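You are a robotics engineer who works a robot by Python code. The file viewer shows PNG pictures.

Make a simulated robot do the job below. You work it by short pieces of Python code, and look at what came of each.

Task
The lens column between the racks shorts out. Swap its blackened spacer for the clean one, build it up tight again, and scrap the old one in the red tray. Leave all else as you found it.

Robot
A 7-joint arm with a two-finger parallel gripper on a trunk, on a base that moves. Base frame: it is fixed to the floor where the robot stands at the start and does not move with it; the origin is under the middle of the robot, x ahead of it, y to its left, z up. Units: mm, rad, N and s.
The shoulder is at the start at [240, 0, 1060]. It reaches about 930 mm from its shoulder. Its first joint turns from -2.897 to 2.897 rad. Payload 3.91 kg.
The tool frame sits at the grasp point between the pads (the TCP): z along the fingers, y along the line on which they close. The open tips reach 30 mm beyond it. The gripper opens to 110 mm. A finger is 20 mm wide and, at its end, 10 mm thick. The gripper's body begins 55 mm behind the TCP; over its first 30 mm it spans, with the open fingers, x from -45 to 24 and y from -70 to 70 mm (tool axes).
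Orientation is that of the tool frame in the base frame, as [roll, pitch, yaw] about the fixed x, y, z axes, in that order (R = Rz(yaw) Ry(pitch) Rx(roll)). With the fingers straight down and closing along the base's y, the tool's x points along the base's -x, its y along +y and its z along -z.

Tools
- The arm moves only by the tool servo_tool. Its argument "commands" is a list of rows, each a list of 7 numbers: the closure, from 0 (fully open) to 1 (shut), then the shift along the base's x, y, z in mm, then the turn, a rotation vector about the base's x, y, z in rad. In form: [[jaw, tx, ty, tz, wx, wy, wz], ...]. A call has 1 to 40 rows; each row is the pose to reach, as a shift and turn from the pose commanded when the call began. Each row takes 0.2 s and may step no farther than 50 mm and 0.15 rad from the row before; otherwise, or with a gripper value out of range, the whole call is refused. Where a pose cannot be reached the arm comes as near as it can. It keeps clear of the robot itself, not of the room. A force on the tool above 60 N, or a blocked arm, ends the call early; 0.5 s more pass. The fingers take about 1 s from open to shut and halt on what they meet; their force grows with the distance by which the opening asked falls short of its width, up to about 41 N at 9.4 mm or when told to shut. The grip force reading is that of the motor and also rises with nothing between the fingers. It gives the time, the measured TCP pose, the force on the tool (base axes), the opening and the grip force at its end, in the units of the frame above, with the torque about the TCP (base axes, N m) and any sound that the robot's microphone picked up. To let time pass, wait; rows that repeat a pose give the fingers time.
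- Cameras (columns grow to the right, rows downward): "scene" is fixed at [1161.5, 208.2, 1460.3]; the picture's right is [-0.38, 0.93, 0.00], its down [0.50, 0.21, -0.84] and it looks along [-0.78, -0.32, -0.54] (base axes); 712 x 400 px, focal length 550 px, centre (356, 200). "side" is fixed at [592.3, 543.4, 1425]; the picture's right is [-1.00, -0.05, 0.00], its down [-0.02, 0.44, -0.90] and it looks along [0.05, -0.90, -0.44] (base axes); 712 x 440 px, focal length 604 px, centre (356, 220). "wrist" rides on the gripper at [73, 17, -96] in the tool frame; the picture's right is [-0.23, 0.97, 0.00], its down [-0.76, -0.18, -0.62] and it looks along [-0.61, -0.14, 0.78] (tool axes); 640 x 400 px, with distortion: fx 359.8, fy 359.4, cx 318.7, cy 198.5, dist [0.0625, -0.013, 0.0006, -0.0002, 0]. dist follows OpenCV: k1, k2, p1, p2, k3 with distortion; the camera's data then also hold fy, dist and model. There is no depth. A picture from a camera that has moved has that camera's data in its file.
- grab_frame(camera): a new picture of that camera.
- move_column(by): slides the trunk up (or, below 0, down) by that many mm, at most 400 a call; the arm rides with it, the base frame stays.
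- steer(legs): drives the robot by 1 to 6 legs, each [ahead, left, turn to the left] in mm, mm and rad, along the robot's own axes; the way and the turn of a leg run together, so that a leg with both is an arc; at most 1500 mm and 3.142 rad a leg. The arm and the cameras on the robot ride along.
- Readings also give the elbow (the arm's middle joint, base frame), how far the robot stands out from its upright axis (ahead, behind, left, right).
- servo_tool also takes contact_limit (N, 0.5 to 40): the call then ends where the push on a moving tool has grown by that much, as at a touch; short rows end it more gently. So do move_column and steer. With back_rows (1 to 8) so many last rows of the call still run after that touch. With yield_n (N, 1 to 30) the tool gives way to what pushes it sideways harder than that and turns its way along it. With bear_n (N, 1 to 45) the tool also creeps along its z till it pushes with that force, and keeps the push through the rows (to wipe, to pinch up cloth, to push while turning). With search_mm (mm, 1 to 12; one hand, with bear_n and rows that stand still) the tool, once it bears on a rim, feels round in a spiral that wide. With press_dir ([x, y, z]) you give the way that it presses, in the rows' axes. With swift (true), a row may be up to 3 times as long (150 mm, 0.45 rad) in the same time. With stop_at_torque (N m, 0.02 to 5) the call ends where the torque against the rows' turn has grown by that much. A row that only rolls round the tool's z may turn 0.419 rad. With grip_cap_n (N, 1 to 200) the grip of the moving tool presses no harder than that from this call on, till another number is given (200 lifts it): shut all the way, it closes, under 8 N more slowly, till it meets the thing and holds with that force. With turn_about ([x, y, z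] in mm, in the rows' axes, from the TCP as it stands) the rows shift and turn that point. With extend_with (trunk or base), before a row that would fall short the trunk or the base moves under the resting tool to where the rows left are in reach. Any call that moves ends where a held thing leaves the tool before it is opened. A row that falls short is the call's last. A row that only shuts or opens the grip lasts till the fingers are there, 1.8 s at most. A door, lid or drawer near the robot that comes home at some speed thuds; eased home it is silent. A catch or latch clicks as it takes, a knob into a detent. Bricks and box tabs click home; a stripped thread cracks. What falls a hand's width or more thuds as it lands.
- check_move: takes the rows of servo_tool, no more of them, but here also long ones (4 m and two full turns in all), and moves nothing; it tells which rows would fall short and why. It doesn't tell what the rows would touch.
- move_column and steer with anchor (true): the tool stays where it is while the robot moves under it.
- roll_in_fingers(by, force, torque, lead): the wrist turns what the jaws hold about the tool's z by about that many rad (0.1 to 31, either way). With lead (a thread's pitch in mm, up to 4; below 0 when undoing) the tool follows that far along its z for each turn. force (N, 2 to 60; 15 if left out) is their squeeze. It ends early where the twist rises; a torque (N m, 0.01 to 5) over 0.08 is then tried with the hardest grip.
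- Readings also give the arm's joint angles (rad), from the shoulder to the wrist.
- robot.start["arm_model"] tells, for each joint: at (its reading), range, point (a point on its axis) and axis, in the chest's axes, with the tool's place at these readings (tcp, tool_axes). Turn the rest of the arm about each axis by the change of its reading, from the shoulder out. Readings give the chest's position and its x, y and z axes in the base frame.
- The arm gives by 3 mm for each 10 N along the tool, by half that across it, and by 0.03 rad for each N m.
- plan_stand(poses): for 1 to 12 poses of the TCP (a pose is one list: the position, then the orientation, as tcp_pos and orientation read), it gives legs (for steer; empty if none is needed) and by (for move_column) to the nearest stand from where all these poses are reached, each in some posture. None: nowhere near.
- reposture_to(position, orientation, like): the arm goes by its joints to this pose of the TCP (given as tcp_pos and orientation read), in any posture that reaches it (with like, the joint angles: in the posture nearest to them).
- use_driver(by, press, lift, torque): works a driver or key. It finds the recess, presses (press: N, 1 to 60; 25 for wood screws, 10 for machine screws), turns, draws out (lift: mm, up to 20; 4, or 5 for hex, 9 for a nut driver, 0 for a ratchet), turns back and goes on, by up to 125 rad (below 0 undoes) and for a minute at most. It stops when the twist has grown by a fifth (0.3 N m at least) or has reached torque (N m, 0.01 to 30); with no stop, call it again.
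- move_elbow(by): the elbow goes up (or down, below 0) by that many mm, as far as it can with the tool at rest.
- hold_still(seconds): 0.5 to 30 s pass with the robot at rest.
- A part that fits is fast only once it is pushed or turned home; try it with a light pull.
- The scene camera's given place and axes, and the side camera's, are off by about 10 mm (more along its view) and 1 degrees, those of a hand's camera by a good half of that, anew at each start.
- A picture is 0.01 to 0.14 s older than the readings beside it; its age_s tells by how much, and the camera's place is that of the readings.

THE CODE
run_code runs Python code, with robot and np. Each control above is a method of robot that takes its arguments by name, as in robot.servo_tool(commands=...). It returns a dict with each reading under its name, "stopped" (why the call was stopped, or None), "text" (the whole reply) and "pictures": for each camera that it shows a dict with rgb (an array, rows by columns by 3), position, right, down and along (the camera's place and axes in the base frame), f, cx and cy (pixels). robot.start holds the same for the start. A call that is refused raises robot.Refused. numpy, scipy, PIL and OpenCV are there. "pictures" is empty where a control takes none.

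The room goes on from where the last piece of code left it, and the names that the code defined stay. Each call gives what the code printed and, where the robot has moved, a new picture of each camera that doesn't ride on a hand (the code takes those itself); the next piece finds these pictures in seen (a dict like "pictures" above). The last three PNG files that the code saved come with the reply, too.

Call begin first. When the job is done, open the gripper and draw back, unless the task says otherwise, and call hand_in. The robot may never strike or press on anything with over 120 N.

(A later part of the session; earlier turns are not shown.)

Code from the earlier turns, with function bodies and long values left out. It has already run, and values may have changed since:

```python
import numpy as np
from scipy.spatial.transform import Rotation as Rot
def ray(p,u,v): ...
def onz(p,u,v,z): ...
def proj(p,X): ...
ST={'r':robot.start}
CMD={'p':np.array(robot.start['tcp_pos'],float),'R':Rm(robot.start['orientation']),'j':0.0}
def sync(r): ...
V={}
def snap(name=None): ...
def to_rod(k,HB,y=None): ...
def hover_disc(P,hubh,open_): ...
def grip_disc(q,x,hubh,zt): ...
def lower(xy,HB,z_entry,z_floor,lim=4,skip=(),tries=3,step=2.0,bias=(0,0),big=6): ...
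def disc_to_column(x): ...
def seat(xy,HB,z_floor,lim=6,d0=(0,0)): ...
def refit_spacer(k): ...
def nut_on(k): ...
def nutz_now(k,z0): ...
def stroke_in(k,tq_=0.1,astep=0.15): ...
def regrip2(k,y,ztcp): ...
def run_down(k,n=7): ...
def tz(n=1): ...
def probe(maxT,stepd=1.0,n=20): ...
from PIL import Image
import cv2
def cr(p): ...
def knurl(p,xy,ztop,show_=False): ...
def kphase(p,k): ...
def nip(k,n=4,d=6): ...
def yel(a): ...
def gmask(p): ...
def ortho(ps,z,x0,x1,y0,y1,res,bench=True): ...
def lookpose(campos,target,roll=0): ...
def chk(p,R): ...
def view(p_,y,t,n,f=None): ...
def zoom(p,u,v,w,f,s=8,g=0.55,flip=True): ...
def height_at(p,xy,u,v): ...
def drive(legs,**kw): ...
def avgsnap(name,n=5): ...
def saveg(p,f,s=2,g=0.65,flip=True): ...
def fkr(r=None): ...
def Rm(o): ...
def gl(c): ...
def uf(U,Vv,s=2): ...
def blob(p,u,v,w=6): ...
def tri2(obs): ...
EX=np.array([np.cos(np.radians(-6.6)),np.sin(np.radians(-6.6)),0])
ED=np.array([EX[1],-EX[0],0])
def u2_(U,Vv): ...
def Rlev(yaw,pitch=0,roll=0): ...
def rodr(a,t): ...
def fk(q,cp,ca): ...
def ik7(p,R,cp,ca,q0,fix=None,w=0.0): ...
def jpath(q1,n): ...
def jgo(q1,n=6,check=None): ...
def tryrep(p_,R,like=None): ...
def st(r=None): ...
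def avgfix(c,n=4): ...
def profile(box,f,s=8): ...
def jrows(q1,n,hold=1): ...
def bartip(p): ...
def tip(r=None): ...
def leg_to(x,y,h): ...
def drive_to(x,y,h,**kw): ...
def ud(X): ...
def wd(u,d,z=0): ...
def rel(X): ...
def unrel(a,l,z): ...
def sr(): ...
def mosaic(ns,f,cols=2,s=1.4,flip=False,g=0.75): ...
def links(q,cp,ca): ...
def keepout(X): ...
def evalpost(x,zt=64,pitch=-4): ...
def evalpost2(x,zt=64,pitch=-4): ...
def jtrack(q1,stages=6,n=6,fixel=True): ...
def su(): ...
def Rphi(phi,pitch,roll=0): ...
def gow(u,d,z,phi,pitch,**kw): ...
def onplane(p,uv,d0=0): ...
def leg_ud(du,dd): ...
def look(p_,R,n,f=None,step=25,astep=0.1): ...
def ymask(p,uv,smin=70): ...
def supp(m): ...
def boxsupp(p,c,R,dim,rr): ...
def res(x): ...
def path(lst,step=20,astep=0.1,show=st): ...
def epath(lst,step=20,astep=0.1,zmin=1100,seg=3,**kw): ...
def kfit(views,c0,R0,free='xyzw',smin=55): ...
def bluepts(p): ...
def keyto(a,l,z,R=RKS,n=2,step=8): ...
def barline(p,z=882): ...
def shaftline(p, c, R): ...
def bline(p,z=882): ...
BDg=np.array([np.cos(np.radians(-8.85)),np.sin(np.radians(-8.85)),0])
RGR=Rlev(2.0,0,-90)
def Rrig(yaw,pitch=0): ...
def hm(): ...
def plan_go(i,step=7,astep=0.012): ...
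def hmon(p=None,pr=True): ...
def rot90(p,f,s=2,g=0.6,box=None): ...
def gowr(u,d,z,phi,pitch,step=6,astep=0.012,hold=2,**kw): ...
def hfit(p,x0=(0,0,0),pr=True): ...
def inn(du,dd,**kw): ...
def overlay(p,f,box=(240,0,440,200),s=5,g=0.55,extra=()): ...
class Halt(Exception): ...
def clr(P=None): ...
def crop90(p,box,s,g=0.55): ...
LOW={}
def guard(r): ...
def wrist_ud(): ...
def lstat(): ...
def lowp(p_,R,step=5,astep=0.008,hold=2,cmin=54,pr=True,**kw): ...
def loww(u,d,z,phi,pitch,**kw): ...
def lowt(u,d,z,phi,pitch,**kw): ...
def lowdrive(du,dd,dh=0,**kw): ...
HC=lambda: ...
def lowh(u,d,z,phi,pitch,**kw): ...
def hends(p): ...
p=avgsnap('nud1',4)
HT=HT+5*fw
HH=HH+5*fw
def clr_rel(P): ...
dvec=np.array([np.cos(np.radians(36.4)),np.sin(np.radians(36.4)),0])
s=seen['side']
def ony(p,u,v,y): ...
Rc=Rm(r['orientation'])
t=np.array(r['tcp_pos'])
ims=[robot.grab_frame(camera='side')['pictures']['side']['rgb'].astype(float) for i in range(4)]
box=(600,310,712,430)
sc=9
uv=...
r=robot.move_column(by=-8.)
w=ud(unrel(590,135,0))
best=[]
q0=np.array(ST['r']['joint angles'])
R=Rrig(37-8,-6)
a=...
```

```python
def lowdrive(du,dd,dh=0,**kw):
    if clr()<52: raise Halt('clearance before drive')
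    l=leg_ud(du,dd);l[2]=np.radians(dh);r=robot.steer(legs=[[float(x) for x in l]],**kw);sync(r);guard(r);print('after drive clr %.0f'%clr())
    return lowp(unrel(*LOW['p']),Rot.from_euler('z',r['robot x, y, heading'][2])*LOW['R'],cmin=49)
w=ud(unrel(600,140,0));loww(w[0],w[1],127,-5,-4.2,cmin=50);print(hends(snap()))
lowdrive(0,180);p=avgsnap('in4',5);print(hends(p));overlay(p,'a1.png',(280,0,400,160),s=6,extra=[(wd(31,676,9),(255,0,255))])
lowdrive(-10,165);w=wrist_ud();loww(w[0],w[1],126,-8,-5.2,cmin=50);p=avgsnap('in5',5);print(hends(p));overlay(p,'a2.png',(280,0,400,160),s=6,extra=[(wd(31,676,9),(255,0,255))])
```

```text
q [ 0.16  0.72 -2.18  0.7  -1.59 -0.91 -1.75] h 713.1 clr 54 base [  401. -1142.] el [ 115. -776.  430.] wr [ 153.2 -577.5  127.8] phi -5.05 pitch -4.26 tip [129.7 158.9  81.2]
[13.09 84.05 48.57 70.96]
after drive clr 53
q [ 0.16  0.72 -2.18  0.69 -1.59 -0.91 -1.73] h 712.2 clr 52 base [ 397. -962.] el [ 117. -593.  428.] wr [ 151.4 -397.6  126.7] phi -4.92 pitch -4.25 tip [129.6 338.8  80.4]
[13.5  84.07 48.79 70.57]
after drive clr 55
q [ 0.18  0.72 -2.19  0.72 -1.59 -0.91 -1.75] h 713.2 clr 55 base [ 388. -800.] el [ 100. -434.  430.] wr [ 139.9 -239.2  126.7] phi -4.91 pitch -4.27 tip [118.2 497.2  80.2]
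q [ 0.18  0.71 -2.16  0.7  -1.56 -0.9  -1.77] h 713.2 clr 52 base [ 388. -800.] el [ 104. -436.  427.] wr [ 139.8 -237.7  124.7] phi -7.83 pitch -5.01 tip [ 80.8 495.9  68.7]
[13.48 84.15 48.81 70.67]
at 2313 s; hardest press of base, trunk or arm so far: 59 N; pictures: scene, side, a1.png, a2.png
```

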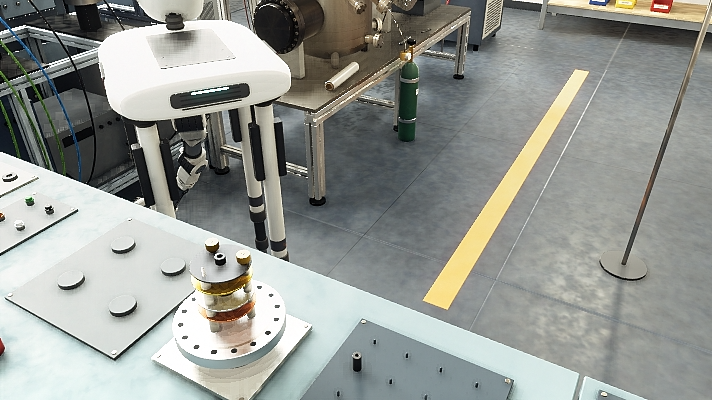

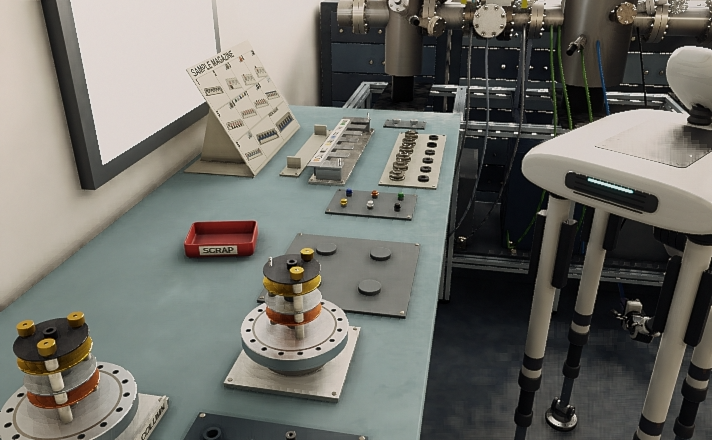

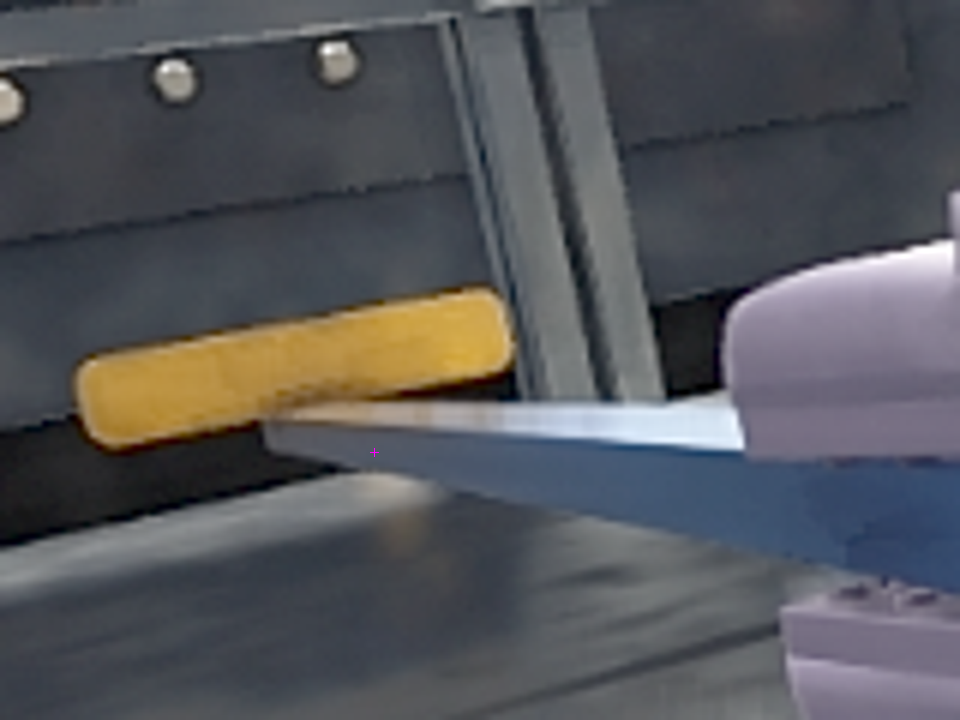

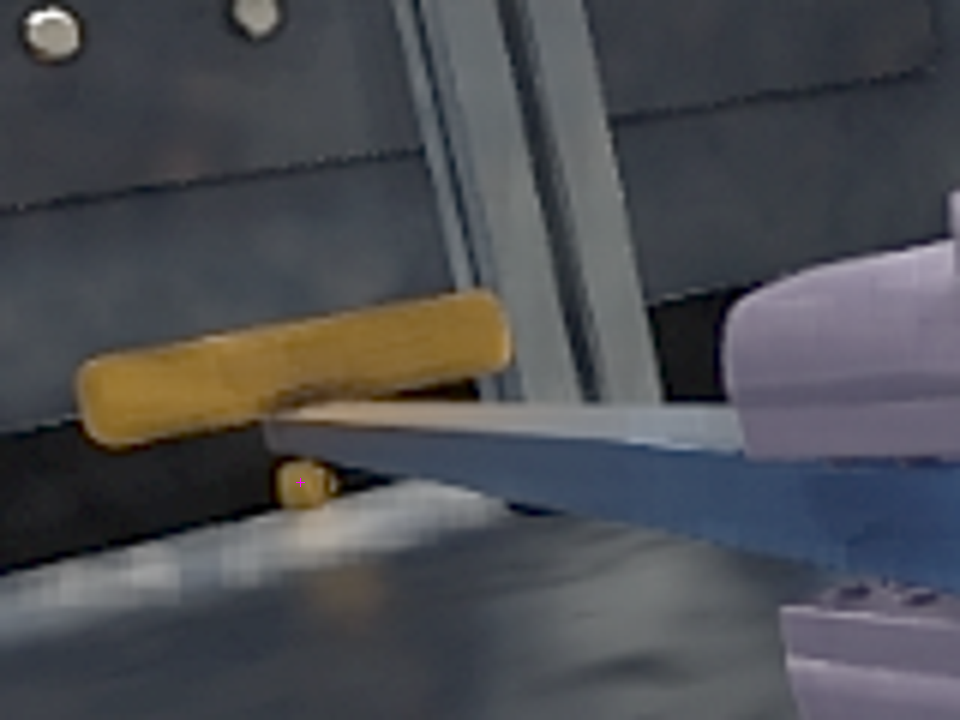

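```python
def nutpx(p,X,w=9):
    uv=proj(p,X);u0,v0=int(round(uv[0])),int(round(uv[1]));a=p['rgb'][max(0,v0-w):v0+w+1,u0-w:u0+w+1].astype(float);y=np.clip(a[...,0]-a[...,2]-6,0,None);m=y>0.35*y.max()
    n,lab=cv2.connectedComponents(m.astype(np.uint8));v,u=np.mgrid[max(0,v0-w):v0+w+1,u0-w:u0+w+1];dd=np.hypot(u-uv[0],v-uv[1])+1e3*(lab==0);k=lab==lab.ravel()[dd.argmin()]
    return np.array([u[k].mean(),v[k].mean()]),k.sum()
N0=wd(31,676,9);obs=[]
for k in['in0','nud0','nud1','in5']:
    uv,n=nutpx(V[k],N0,5 if k=='in0' else 7);print(k,ud(V[k]['position']).round(),uv.round(2),proj(V[k],N0).round(2),n)
    if k!='in0': obs.append((V[k],uv))
X,e=tri2(obs);print(ud(X),e)
p=avgsnap('in5b',12);uv=proj(p,N0);u0,v0=int(uv[0]),int(uv[1])
Image.fromarray(crop90(p,(u0-12,v0-16,u0+13,v0+17),30,0.5).copy()).save('a1.png')
```

```text
in0 [ 241. -805.  117.] [354.5  56.5] [354.94  55.6 ] 28
nud0 [ 129. -475.  167.] [313.68  33.97] [314.62  34.86] 34
nud1 [ 115. -472.  166.] [312.41  33.86] [312.7   34.36] 29
in5 [ 217. -130.  133.] [318.1   50.59] [319.03  49.66] 58
[ 34.91020583 653.21653954  10.6       ] [array([0.3, 0.3]), array([-0.4, -0.2]), array([ 0.2, -0. ])]
at 2313 s; hardest press of base, trunk or arm so far: 59 N; pictures: a1.png
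```

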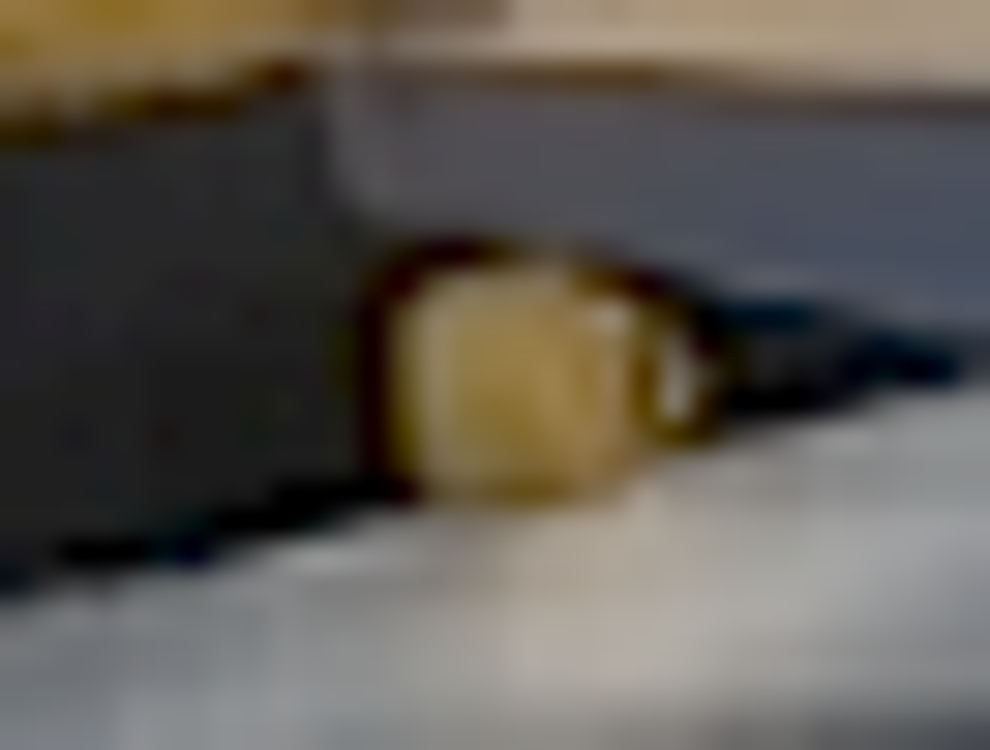

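```python
r=robot.move_elbow(by=30.);ST['r']=r;guard(r);lstat()
w=wrist_ud();loww(w[0],w[1],123,-9,-7.0,cmin=50)
lowdrive(0,70,contact_limit=8);print(hends(snap()))
lowdrive(-8,55,contact_limit=8);p=avgsnap('in6',6);print(hends(p));overlay(p,'a2.png',(290,0,390,130),s=8,extra=[(wd(31,676,9),(255,0,255)),(wd(35,653,9),(0,255,0)),(tip(),(0,255,255))])
```

```text
q [ 0.07  0.82 -2.44  0.74 -1.2  -1.03 -1.76] h 710.0 clr 70 base [ 388. -800.] el [ 102. -406.  445.] wr [ 140.5 -238.   125.1] phi -7.94 pitch -5.12 tip [ 80.  495.4  67.5]
q [ 0.13  0.77 -2.31  0.72 -1.34 -0.94 -1.79] h 707.8 clr 60 base [ 388. -800.] el [  99. -421.  433.] wr [ 140.3 -237.4  121.8] phi -9.11 pitch -6.88 tip [ 65.2 492.6  41.8]
after drive clr 60
q [ 0.12  0.76 -2.31  0.71 -1.34 -0.94 -1.79] h 706.2 clr 59 base [ 389. -732.] el [ 104. -351.  430.] wr [ 145.3 -168.   120.8] phi -9.00 pitch -6.82 tip [ 71.6 562.1  41.5]
[12.96 83.33 48.15 70.37]
after drive clr 57
q [ 0.16  0.76 -2.26  0.74 -1.4  -0.92 -1.81] h 705.0 clr 56 base [ 379. -676.] el [  88. -302.  429.] wr [ 131.7 -113.9  122.7] phi -9.11 pitch -6.88 tip [ 56.5 616.   42.7]
[12.65 83.62 48.14 70.96]
at 2321 s; hardest press of base, trunk or arm so far: 59 N; pictures: scene, side, a2.png
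```

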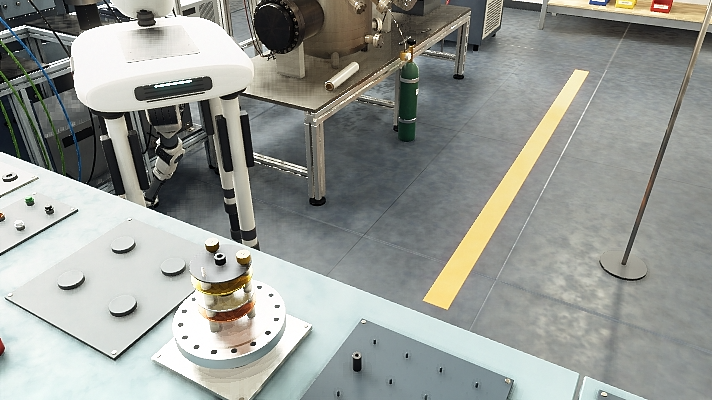

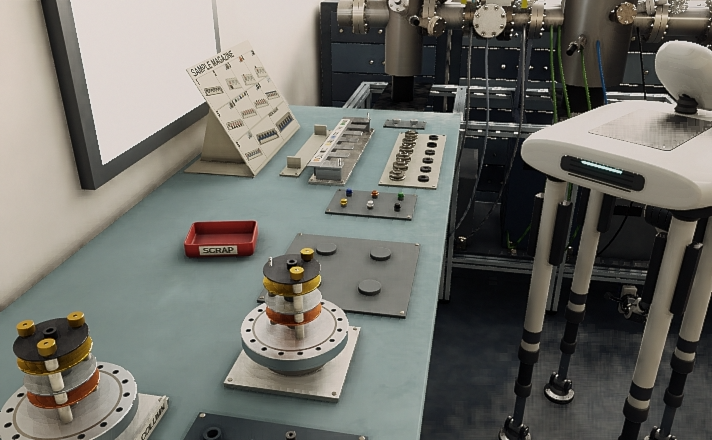

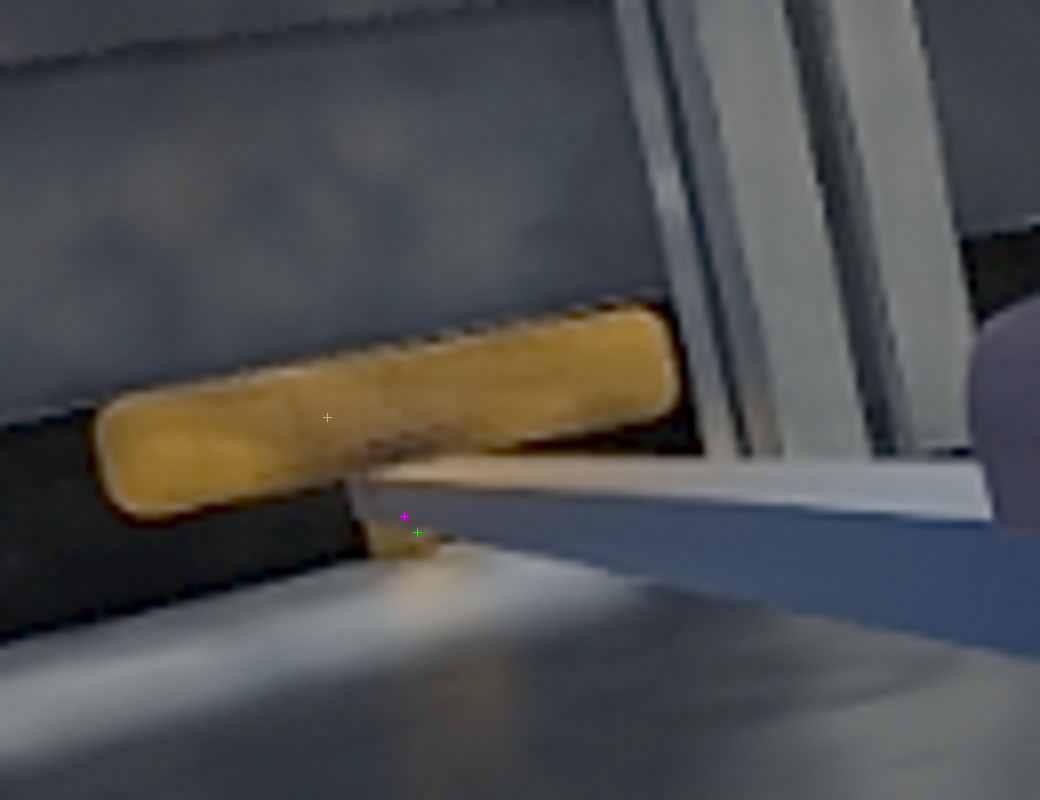

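```python
w=wrist_ud();loww(w[0],w[1],123,-11.3,-6.6,cmin=50)
p=avgsnap('in7',10);print(hends(p));overlay(p,'a2.png',(300,10,365,95),s=13,extra=[(wd(31,676,9),(255,0,255)),(wd(35,653,9),(0,255,0)),(tip(),(0,255,255))])
def plinth(p,vr=(4,22)):
    # floor line of the plinth, left of the nut: dark (up) to bright (down); image u grows upward
    a=p['rgb'].astype(float).mean(2);out=[]
    for v in range(*vr):
        uv=proj(p,wd(60,685,0));u0=int(uv[0]+(v-uv[1])*0.2);seg=a[v,u0-7:u0+6];g=seg[:-1]-seg[1:];i=int(np.argmax(g));k=slice(max(i-1,0),i+2);ue=u0-7+(np.arange(len(g))[k]*g[k]).sum()/g[k].sum()+0.5
        out.append(ud(onz(p,ue,v,0)))
    return np.array(out)
for k in['in5b','in6','in7']:
    o=plinth(V[k]);print(k,ud(V[k]['position']).round(1),o[:,0].min().round(),o[:,0].max().round(),np.median(o[:,1]).round(1),o[:,1].std().round(1))
```

```text
q [ 0.2   0.74 -2.2   0.74 -1.44 -0.89 -1.84] h 705.0 clr 51 base [ 379. -676.] el [  87. -311.  424.] wr [ 132.  -112.5  124.7] phi -11.10 pitch -6.68 tip [ 31.5 614.7  47.3]
[12.63 83.49 48.06 70.86]
in5b [ 216.9 -130.2  133.3] 88.0 119.0 679.0 2.2
in6 [206.5  -4.6 127.8] 81.0 107.0 678.7 11.3
in7 [201.3  -2.1 129.7] 51.0 79.0 679.5 1.2
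at 2323 s; hardest press of base, trunk or arm so far: 59 N; pictures: scene, side, a2.png
```

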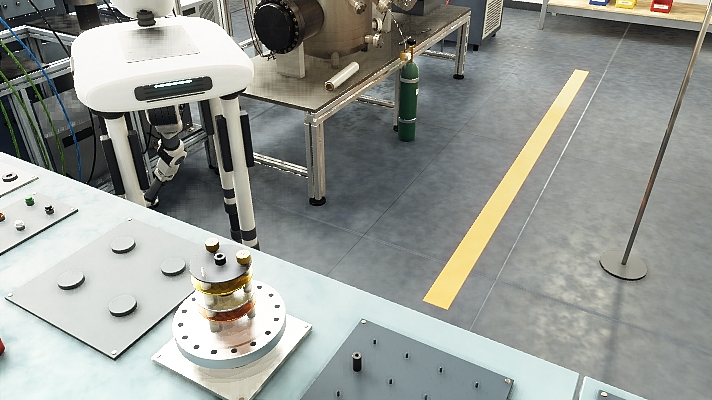

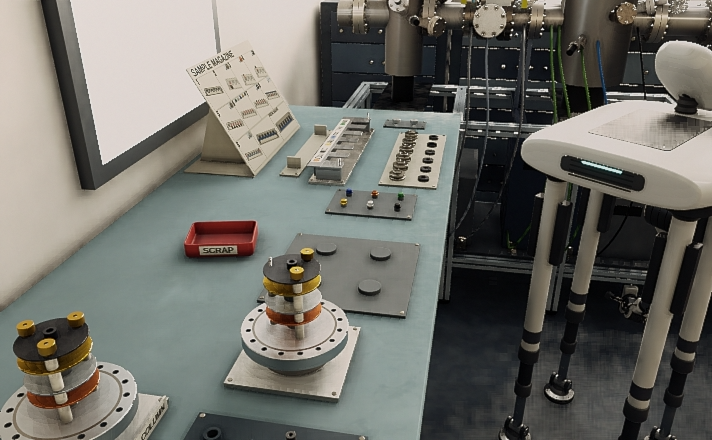

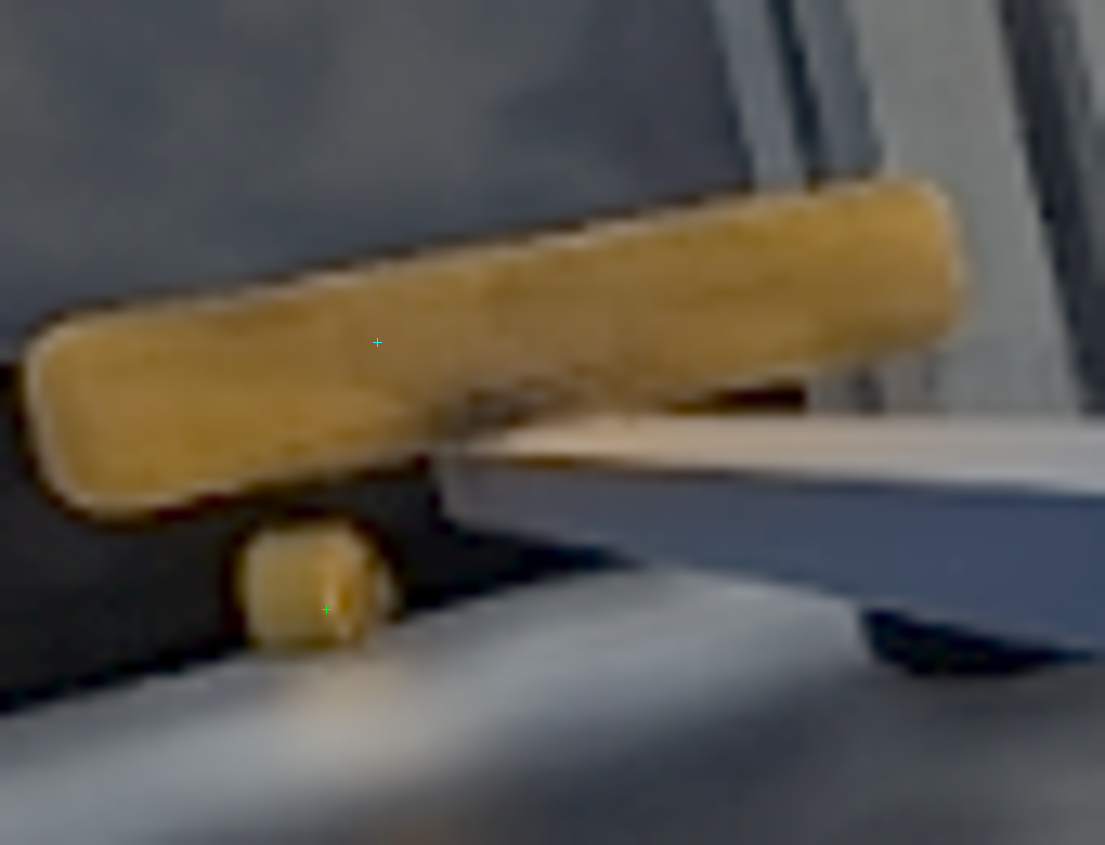

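```python
def nut_at(p,uv,d=None):
    if d is None: return ud(onz(p,uv[0],uv[1],9))
    o,dr=ray(p,*uv);return ud(o+dr*(d-ud(o)[1])/(dr@ED))
print(nut_at(V['in7'],(319.3,32.8)),nut_at(V['in7'],(319.3,32.8),669))
r=robot.move_elbow(by=30.);ST['r']=r;guard(r);lstat()
w=wrist_ud();loww(w[0],w[1],124,-11,-7.7,cmin=50)
lowdrive(0,38,contact_limit=8);print(hends(snap()))
NU=np.array([32.5,669,9.])
def nv(name,n=8,box=(305,10,360,85),s=15,f='a2.png',extra=()):
    p=avgsnap(name,n);print('handle',hends(p),'nut px',proj(p,wd(*NU)).round(1),'tip px',proj(p,tip()).round(1))
    overlay(p,f,box,s=s,extra=[(wd(*NU),(255,0,0)),(tip(),(0,255,255)),*extra]);return p
p=nv('in8')
```

```text
[ 31.9974356  673.28431893   9.        ] [ 33.08536024 669.           9.76779372]
q [ 0.04  0.85 -2.49  0.74 -1.07 -1.04 -1.78] h 705.1 clr 71 base [ 379. -676.] el [  94. -275.  445.] wr [ 132.1 -112.1  124.8] phi -11.10 pitch -6.68 tip [ 31.7 615.1  47.4]
q [ 0.09  0.83 -2.42  0.76 -1.15 -0.98 -1.81] h 701.7 clr 67 base [ 379. -676.] el [  88. -282.  439.] wr [ 133.2 -109.6  124.7] phi -11.10 pitch -7.74 tip [ 33.  616.   33.7]
after drive clr 66
q [ 0.08  0.83 -2.42  0.76 -1.16 -0.98 -1.81] h 702.7 clr 66 base [ 377. -637.] el [  88. -244.  440.] wr [134.2 -73.7 124.6] phi -10.35 pitch -7.81 tip [ 43.5 653.1  32.7]
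[11.27 82.43 46.85 71.16]
handle [11.24 82.5  46.87 71.26] nut px [325.5  46.1] tip px [336.9  39. ]
at 2328 s; hardest press of base, trunk or arm so far: 59 N; pictures: scene, side, a2.png
```

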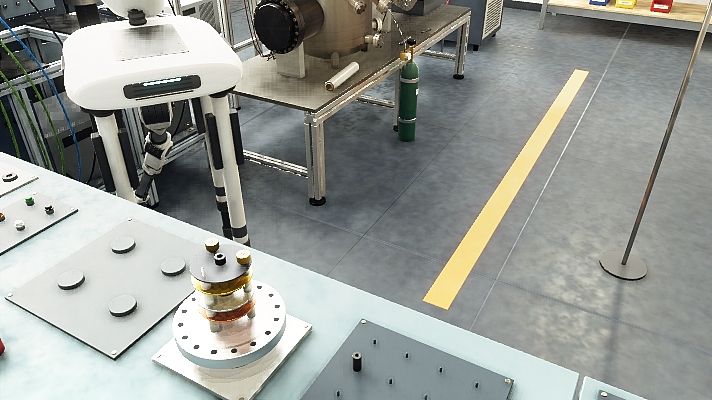

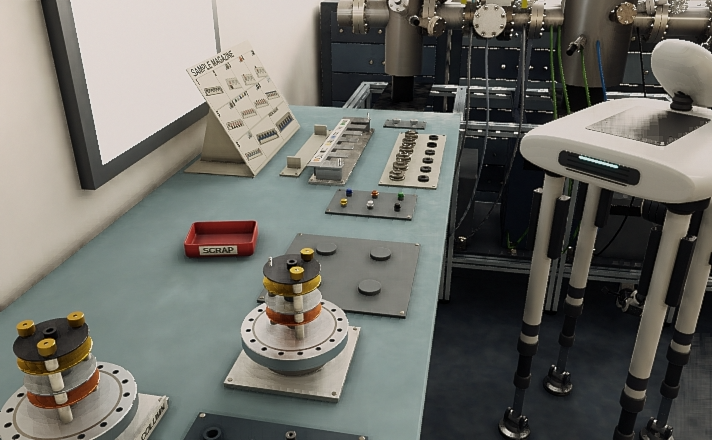

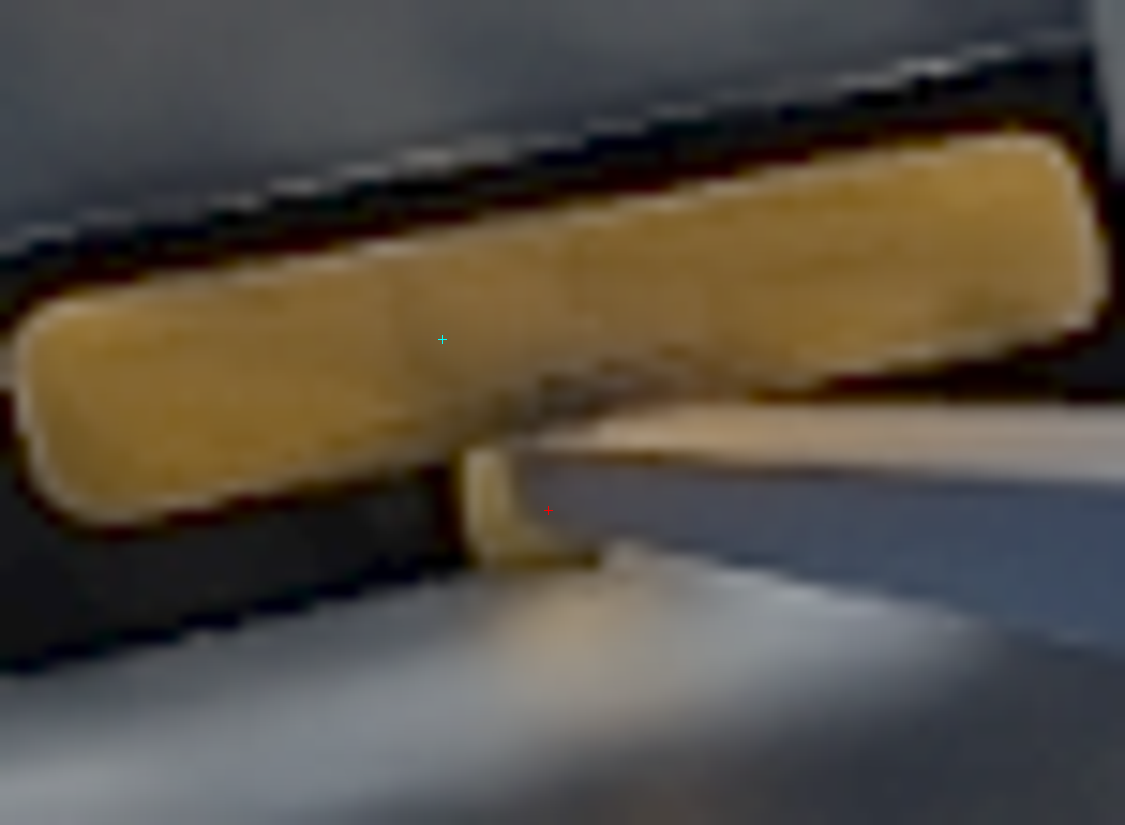

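```python
lf=RGR.inv().apply([-BDg[1],BDg[0],0]);HT=HT+1.4*lf;HH=HH+1.4*lf;HV=46.87
NU=np.array([33.6,669,9.])
def tipto(u,d,z,phi=-11,pitch=None,n=2,step=2.5,tol=0.8,**kw):
    if pitch is None: pitch=-np.degrees(np.arcsin((124-(z-8.4))/735))
    tg=np.array([u,d,z]);c=tg.copy()
    for i in range(n+1):
        lowt(*c,phi,pitch,step=step,astep=0.004,hold=3,cmin=49,pr=False,**kw);e=tg-ud(tip())
        if np.abs(e).max()<tol or i==n: break
        c=c+0.7*e
    lstat()
tipto(35,660,30,n=0)
tipto(31,677,29,n=1)
p=nv('in9')
```

```text
q [ 0.12  0.8  -2.31  0.74 -1.26 -0.92 -1.82] h 698.7 clr 58 base [ 377. -637.] el [  89. -251.  430.] wr [132.  -65.1 123.8] phi -11.04 pitch -7.98 tip [ 34.1 660.5  29.8]
q [ 0.08  0.76 -2.19  0.65 -1.38 -0.86 -1.77] h 696.8 clr 51 base [ 377. -637.] el [ 103. -250.  422.] wr [129.1 -48.7 121.8] phi -11.04 pitch -7.98 tip [ 31.2 677.   27.8]
handle [11.91 82.38 47.15 70.47] nut px [324.3  43.5] tip px [336.4  40.8]
at 2334 s; hardest press of base, trunk or arm so far: 59 N; pictures: scene, side, a2.png
```

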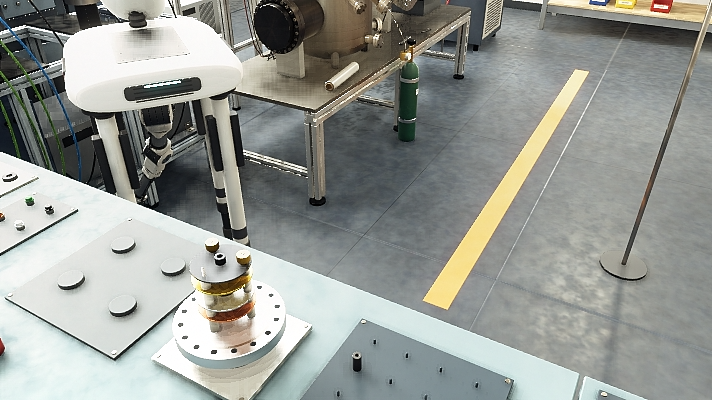

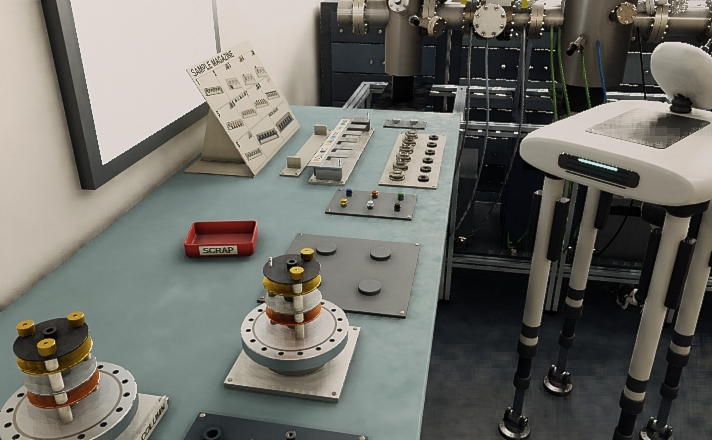

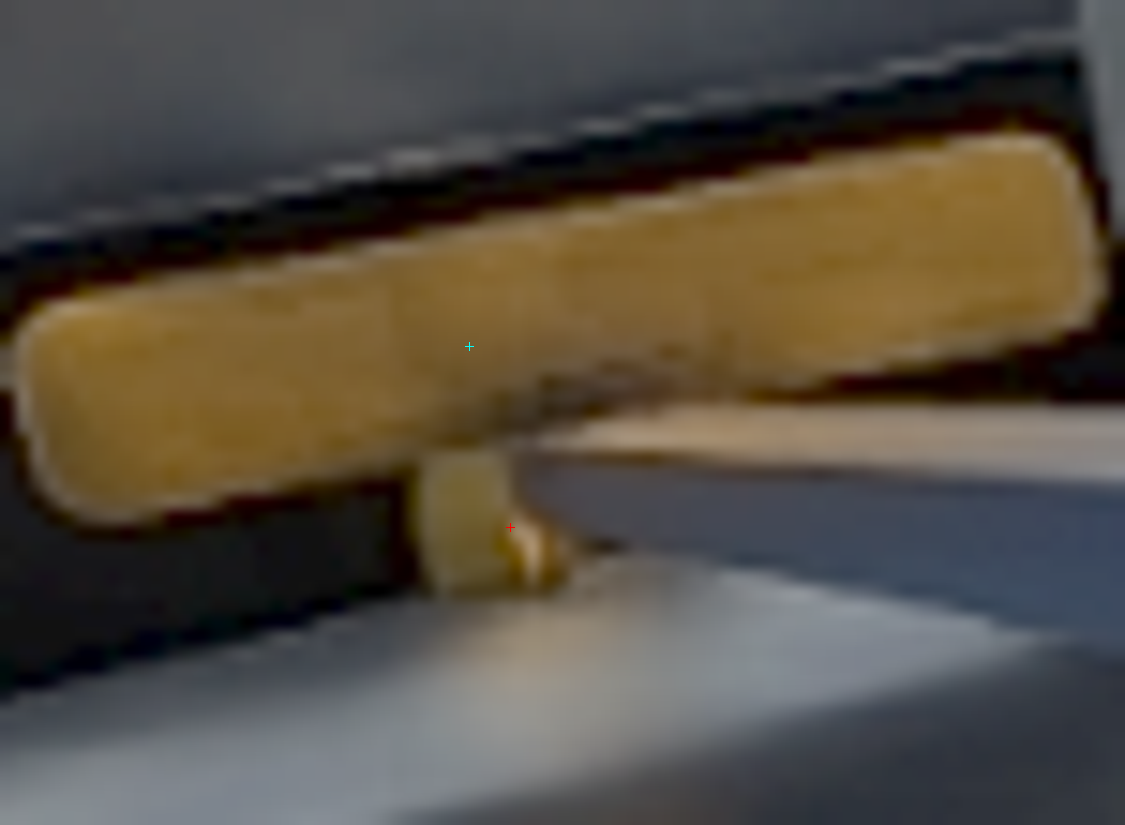

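```python
def tiprows(lst,cmin=48):
    """lst: tip shifts (du,dd,dz) from the commanded tip; heights are made by pitching about the wrist"""
    p0,R0=CMD['p'],CMD['R'];t0=p0+R0.apply(HT);w0=p0-R0.apply([0,0,205]);b=(t0-w0);bh=np.array([b[0],b[1],0]);Lh=np.linalg.norm(bh);ax=np.cross(bh/Lh,[0,0,1]);rows=[];r=ST['r'];off=np.array(r['tcp_pos'])-fkr()[2];q=np.array(r['joint angles'])
    for du,dd,dz_ in lst:
        dR=Rot.from_rotvec(ax*dz_/Lh);R=dR*R0;t=t0+du*EX+dd*ED+[0,0,dz_];p_=t-R.apply(HT)
        rows.append([1.0,*map(float,p_-p0),*map(float,dR.as_rotvec())]);q,e,P=ik7(p_-off,R,r['chest position'],r['chest axes'],q,w=5.)
        if clr(P)<cmin: raise Halt('clearance %.0f'%clr(P))
    t=robot.check_move(commands=rows)['text']
    if 'every row' not in t: print(t);raise Halt('reach')
    r=robot.servo_tool(commands=rows);ST['r']=r;guard(r);CMD['p']=p_;CMD['R']=R
    LOW['p']=rel(p_);LOW['R']=Rot.from_euler('z',-r['robot x, y, heading'][2])*R
    lstat();print([l for l in r['text'].split('\n') if 'sound' in l or 'heard' in l]);return r
RD=np.array([0.48,-0.877])
tiprows([(0,0,-2),(0,0,-4),(0,0,-6),(0,0,-8.5),(0,0,-8.5),(0,0,-8.5)])
p=nv('st0a',f='a1.png')
```

```text
q [ 0.07  0.76 -2.19  0.63 -1.38 -0.85 -1.76] h 696.8 clr 51 base [ 377. -637.] el [ 105. -249.  421.] wr [127.6 -46.5 121.7] phi -10.87 pitch -8.56 tip [ 31.9 678.5  20.4]
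[]
handle [11.46 82.42 46.94 70.96] nut px [329.9  42.1] tip px [337.6  39.6]
at 2336 s; hardest press of base, trunk or arm so far: 59 N; pictures: scene, side, a1.png
```

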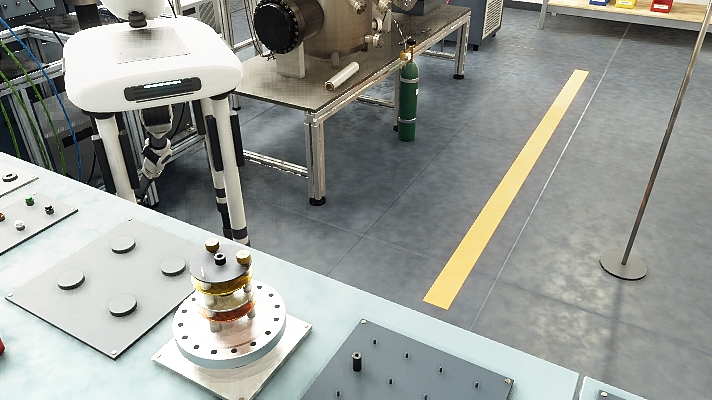

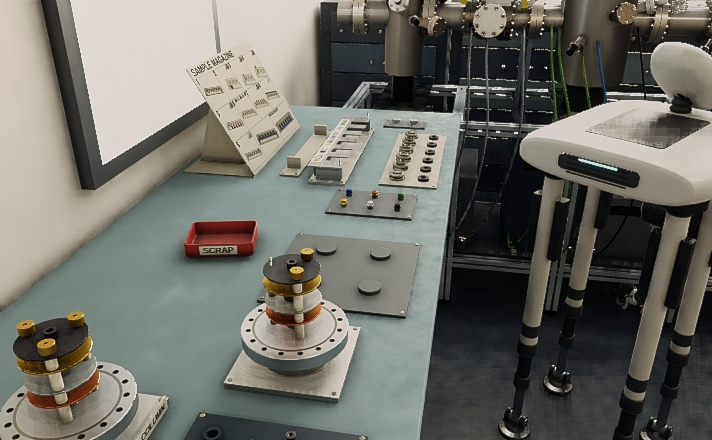

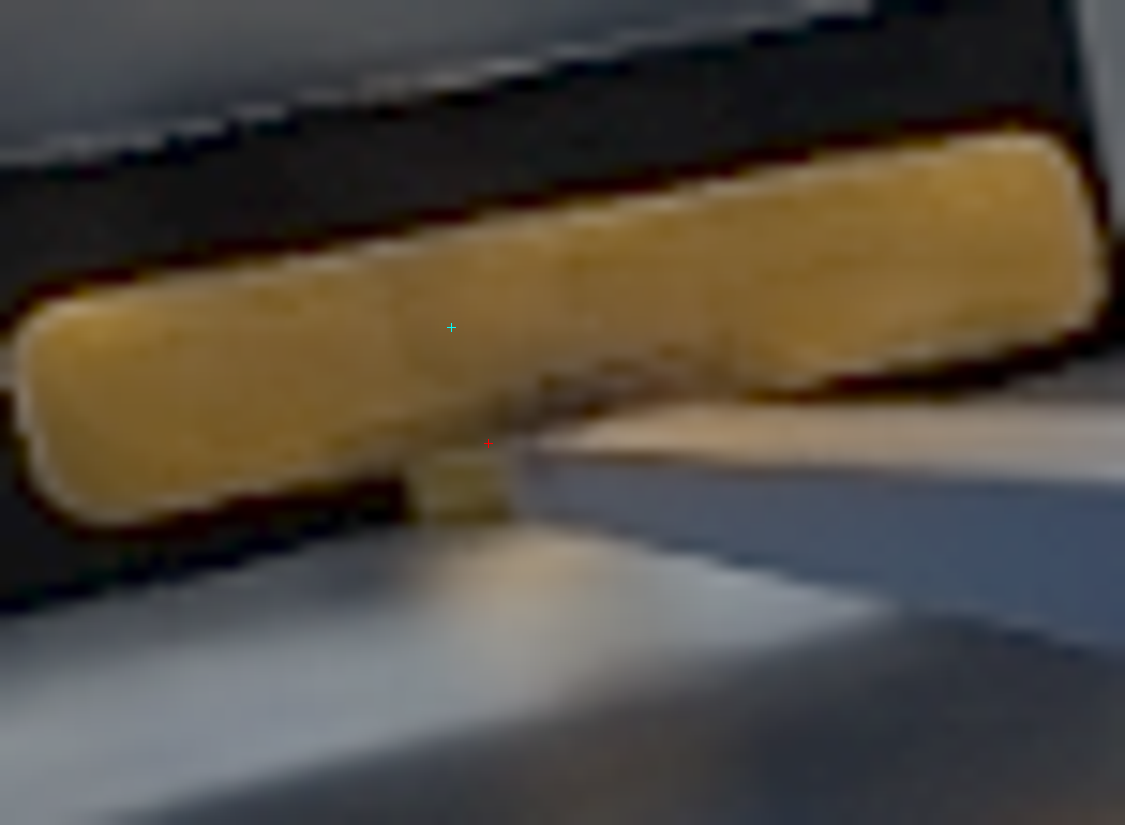

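```python
def stroke(pull,down=2.0,lift=11.,rd=None,nrow=1):
    rd=RD if rd is None else rd
    L_=[(0,0,-down),(0,0,-down)] if down else []
    a=pull-4
    L_+=[(*(rd*a*(i+1)/nrow),-down) for i in range(nrow)]
    L_+=[(*(rd*(a+8)),-down+9),(*(rd*(a+9)),-down+lift+2)];L_+=[L_[-1]]*3
    return tiprows(L_)
stroke(11)
p=nv('st0b',f='a1.png')
```

```text
q [ 0.16  0.76 -2.21  0.75 -1.37 -0.87 -1.85] h 696.8 clr 51 base [ 377. -637.] el [  88. -262.  422.] wr [136.7 -62.6 122.8] phi -11.02 pitch -7.83 tip [ 38.9 663.3  30.7]
[]
handle [11.57 82.34 46.95 70.76] nut px [326.   44.3] tip px [337.7  39.1]
at 2337 s; hardest press of base, trunk or arm so far: 59 N; pictures: scene, side, a1.png
```

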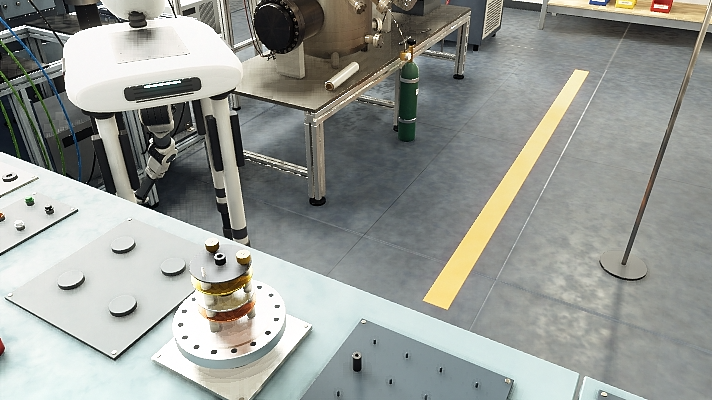

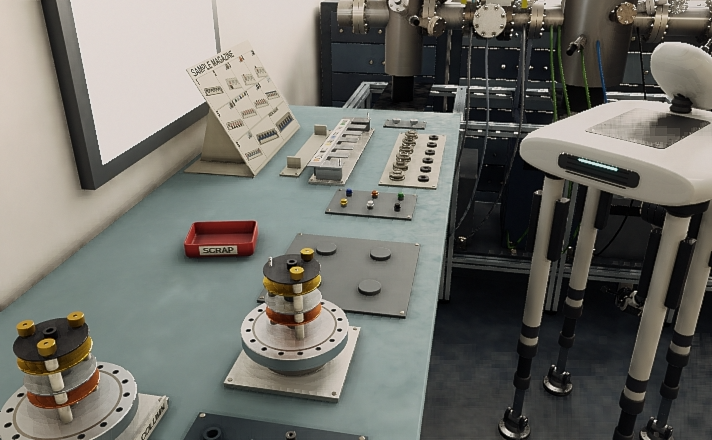

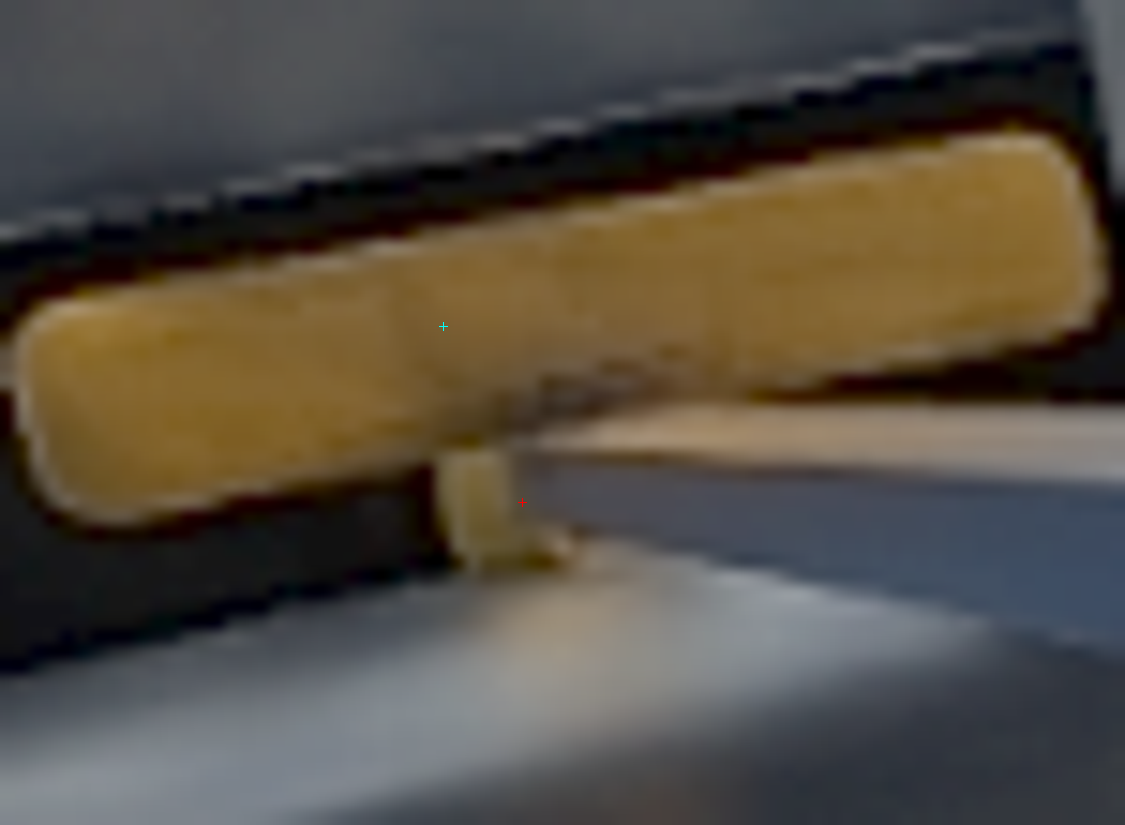

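```python
def htop(p):
    a=p['rgb'].astype(float);Y=a[...,0]-a[...,2];out=[]
    for v in list(range(20,38))+list(range(56,76)):
        uc=int(round(338.3+(v-47)*0.18));seg=Y[v,uc:uc+14];lvl=np.median(seg[:4]);k=np.nonzero(seg<0.5*lvl)[0]
        if len(k)==0 or k[0]==0: continue
        i=k[0];out.append((v,uc+i-1+(seg[i-1]-0.5*lvl)/(seg[i-1]-seg[i])))
    out=np.array(out);c=np.polyfit(out[:,0]-47,out[:,1],1);return round(c[1],2),round(np.degrees(np.arctan(c[0])),2)
for k in['in7','in8','in9','st0a','st0b']: print(k,htop(V[k]))
tipto(31,678,29,n=1);p=nv('st1a',f='a1.png');print(htop(p))
for dz_ in [-9,-4,-3]:
    tiprows([(0,0,dz_/3),(0,0,dz_*2/3),(0,0,dz_),(0,0,dz_),(0,0,dz_)]);p=avgsnap('tmp',6);print(htop(p),hends(p))
p=nv('st1b',f='a2.png')
```

```text
in7 (np.float64(345.19), np.float64(10.73))
in8 (np.float64(345.43), np.float64(10.47))
in9 (np.float64(345.34), np.float64(10.4))
st0a (np.float64(345.43), np.float64(10.26))
st0b (np.float64(345.35), np.float64(10.53))
q [ 0.08  0.76 -2.18  0.64 -1.38 -0.86 -1.77] h 696.8 clr 51 base [ 377. -637.] el [ 103. -250.  422.] wr [128.2 -47.8 121.8] phi -11.02 pitch -7.83 tip [ 30.3 678.1  29.7]
handle [12.09 82.36 47.23 70.27] nut px [322.9  40.9] tip px [336.4  38.3]
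(np.float64(345.38), np.float64(10.5))
q [ 0.08  0.76 -2.18  0.64 -1.38 -0.84 -1.76] h 696.8 clr 51 base [ 377. -637.] el [ 104. -250.  422.] wr [127.3 -47.9 122.7] phi -11.01 pitch -8.75 tip [ 29.9 676.5  18.8]
[]
(np.float64(345.34), np.float64(10.47)) [11.72 82.28 47.   70.57]
q [ 0.06  0.76 -2.18  0.62 -1.38 -0.84 -1.75] h 696.8 clr 50 base [ 377. -637.] el [ 107. -248.  421.] wr [127.3 -45.8 119.7] phi -11.01 pitch -8.75 tip [ 30.  678.6  15.8]
[]
(np.float64(345.45), np.float64(10.27)) [11.66 82.33 47.   70.67]
q [ 0.06  0.76 -2.18  0.61 -1.38 -0.83 -1.74] h 696.8 clr 51 base [ 377. -637.] el [ 108. -248.  421.] wr [127.6 -44.  122. ] phi -11.01 pitch -9.21 tip [ 30.4 679.6  12.5]
[]
(np.float64(345.52), np.float64(10.26)) [11.42 82.09 46.76 70.67]
handle [11.4  82.07 46.74 70.67] nut px [333.8  39.8] tip px [337.1  39.2]
at 2344 s; hardest press of base, trunk or arm so far: 59 N; pictures: scene, side, a1.png, a2.png
```

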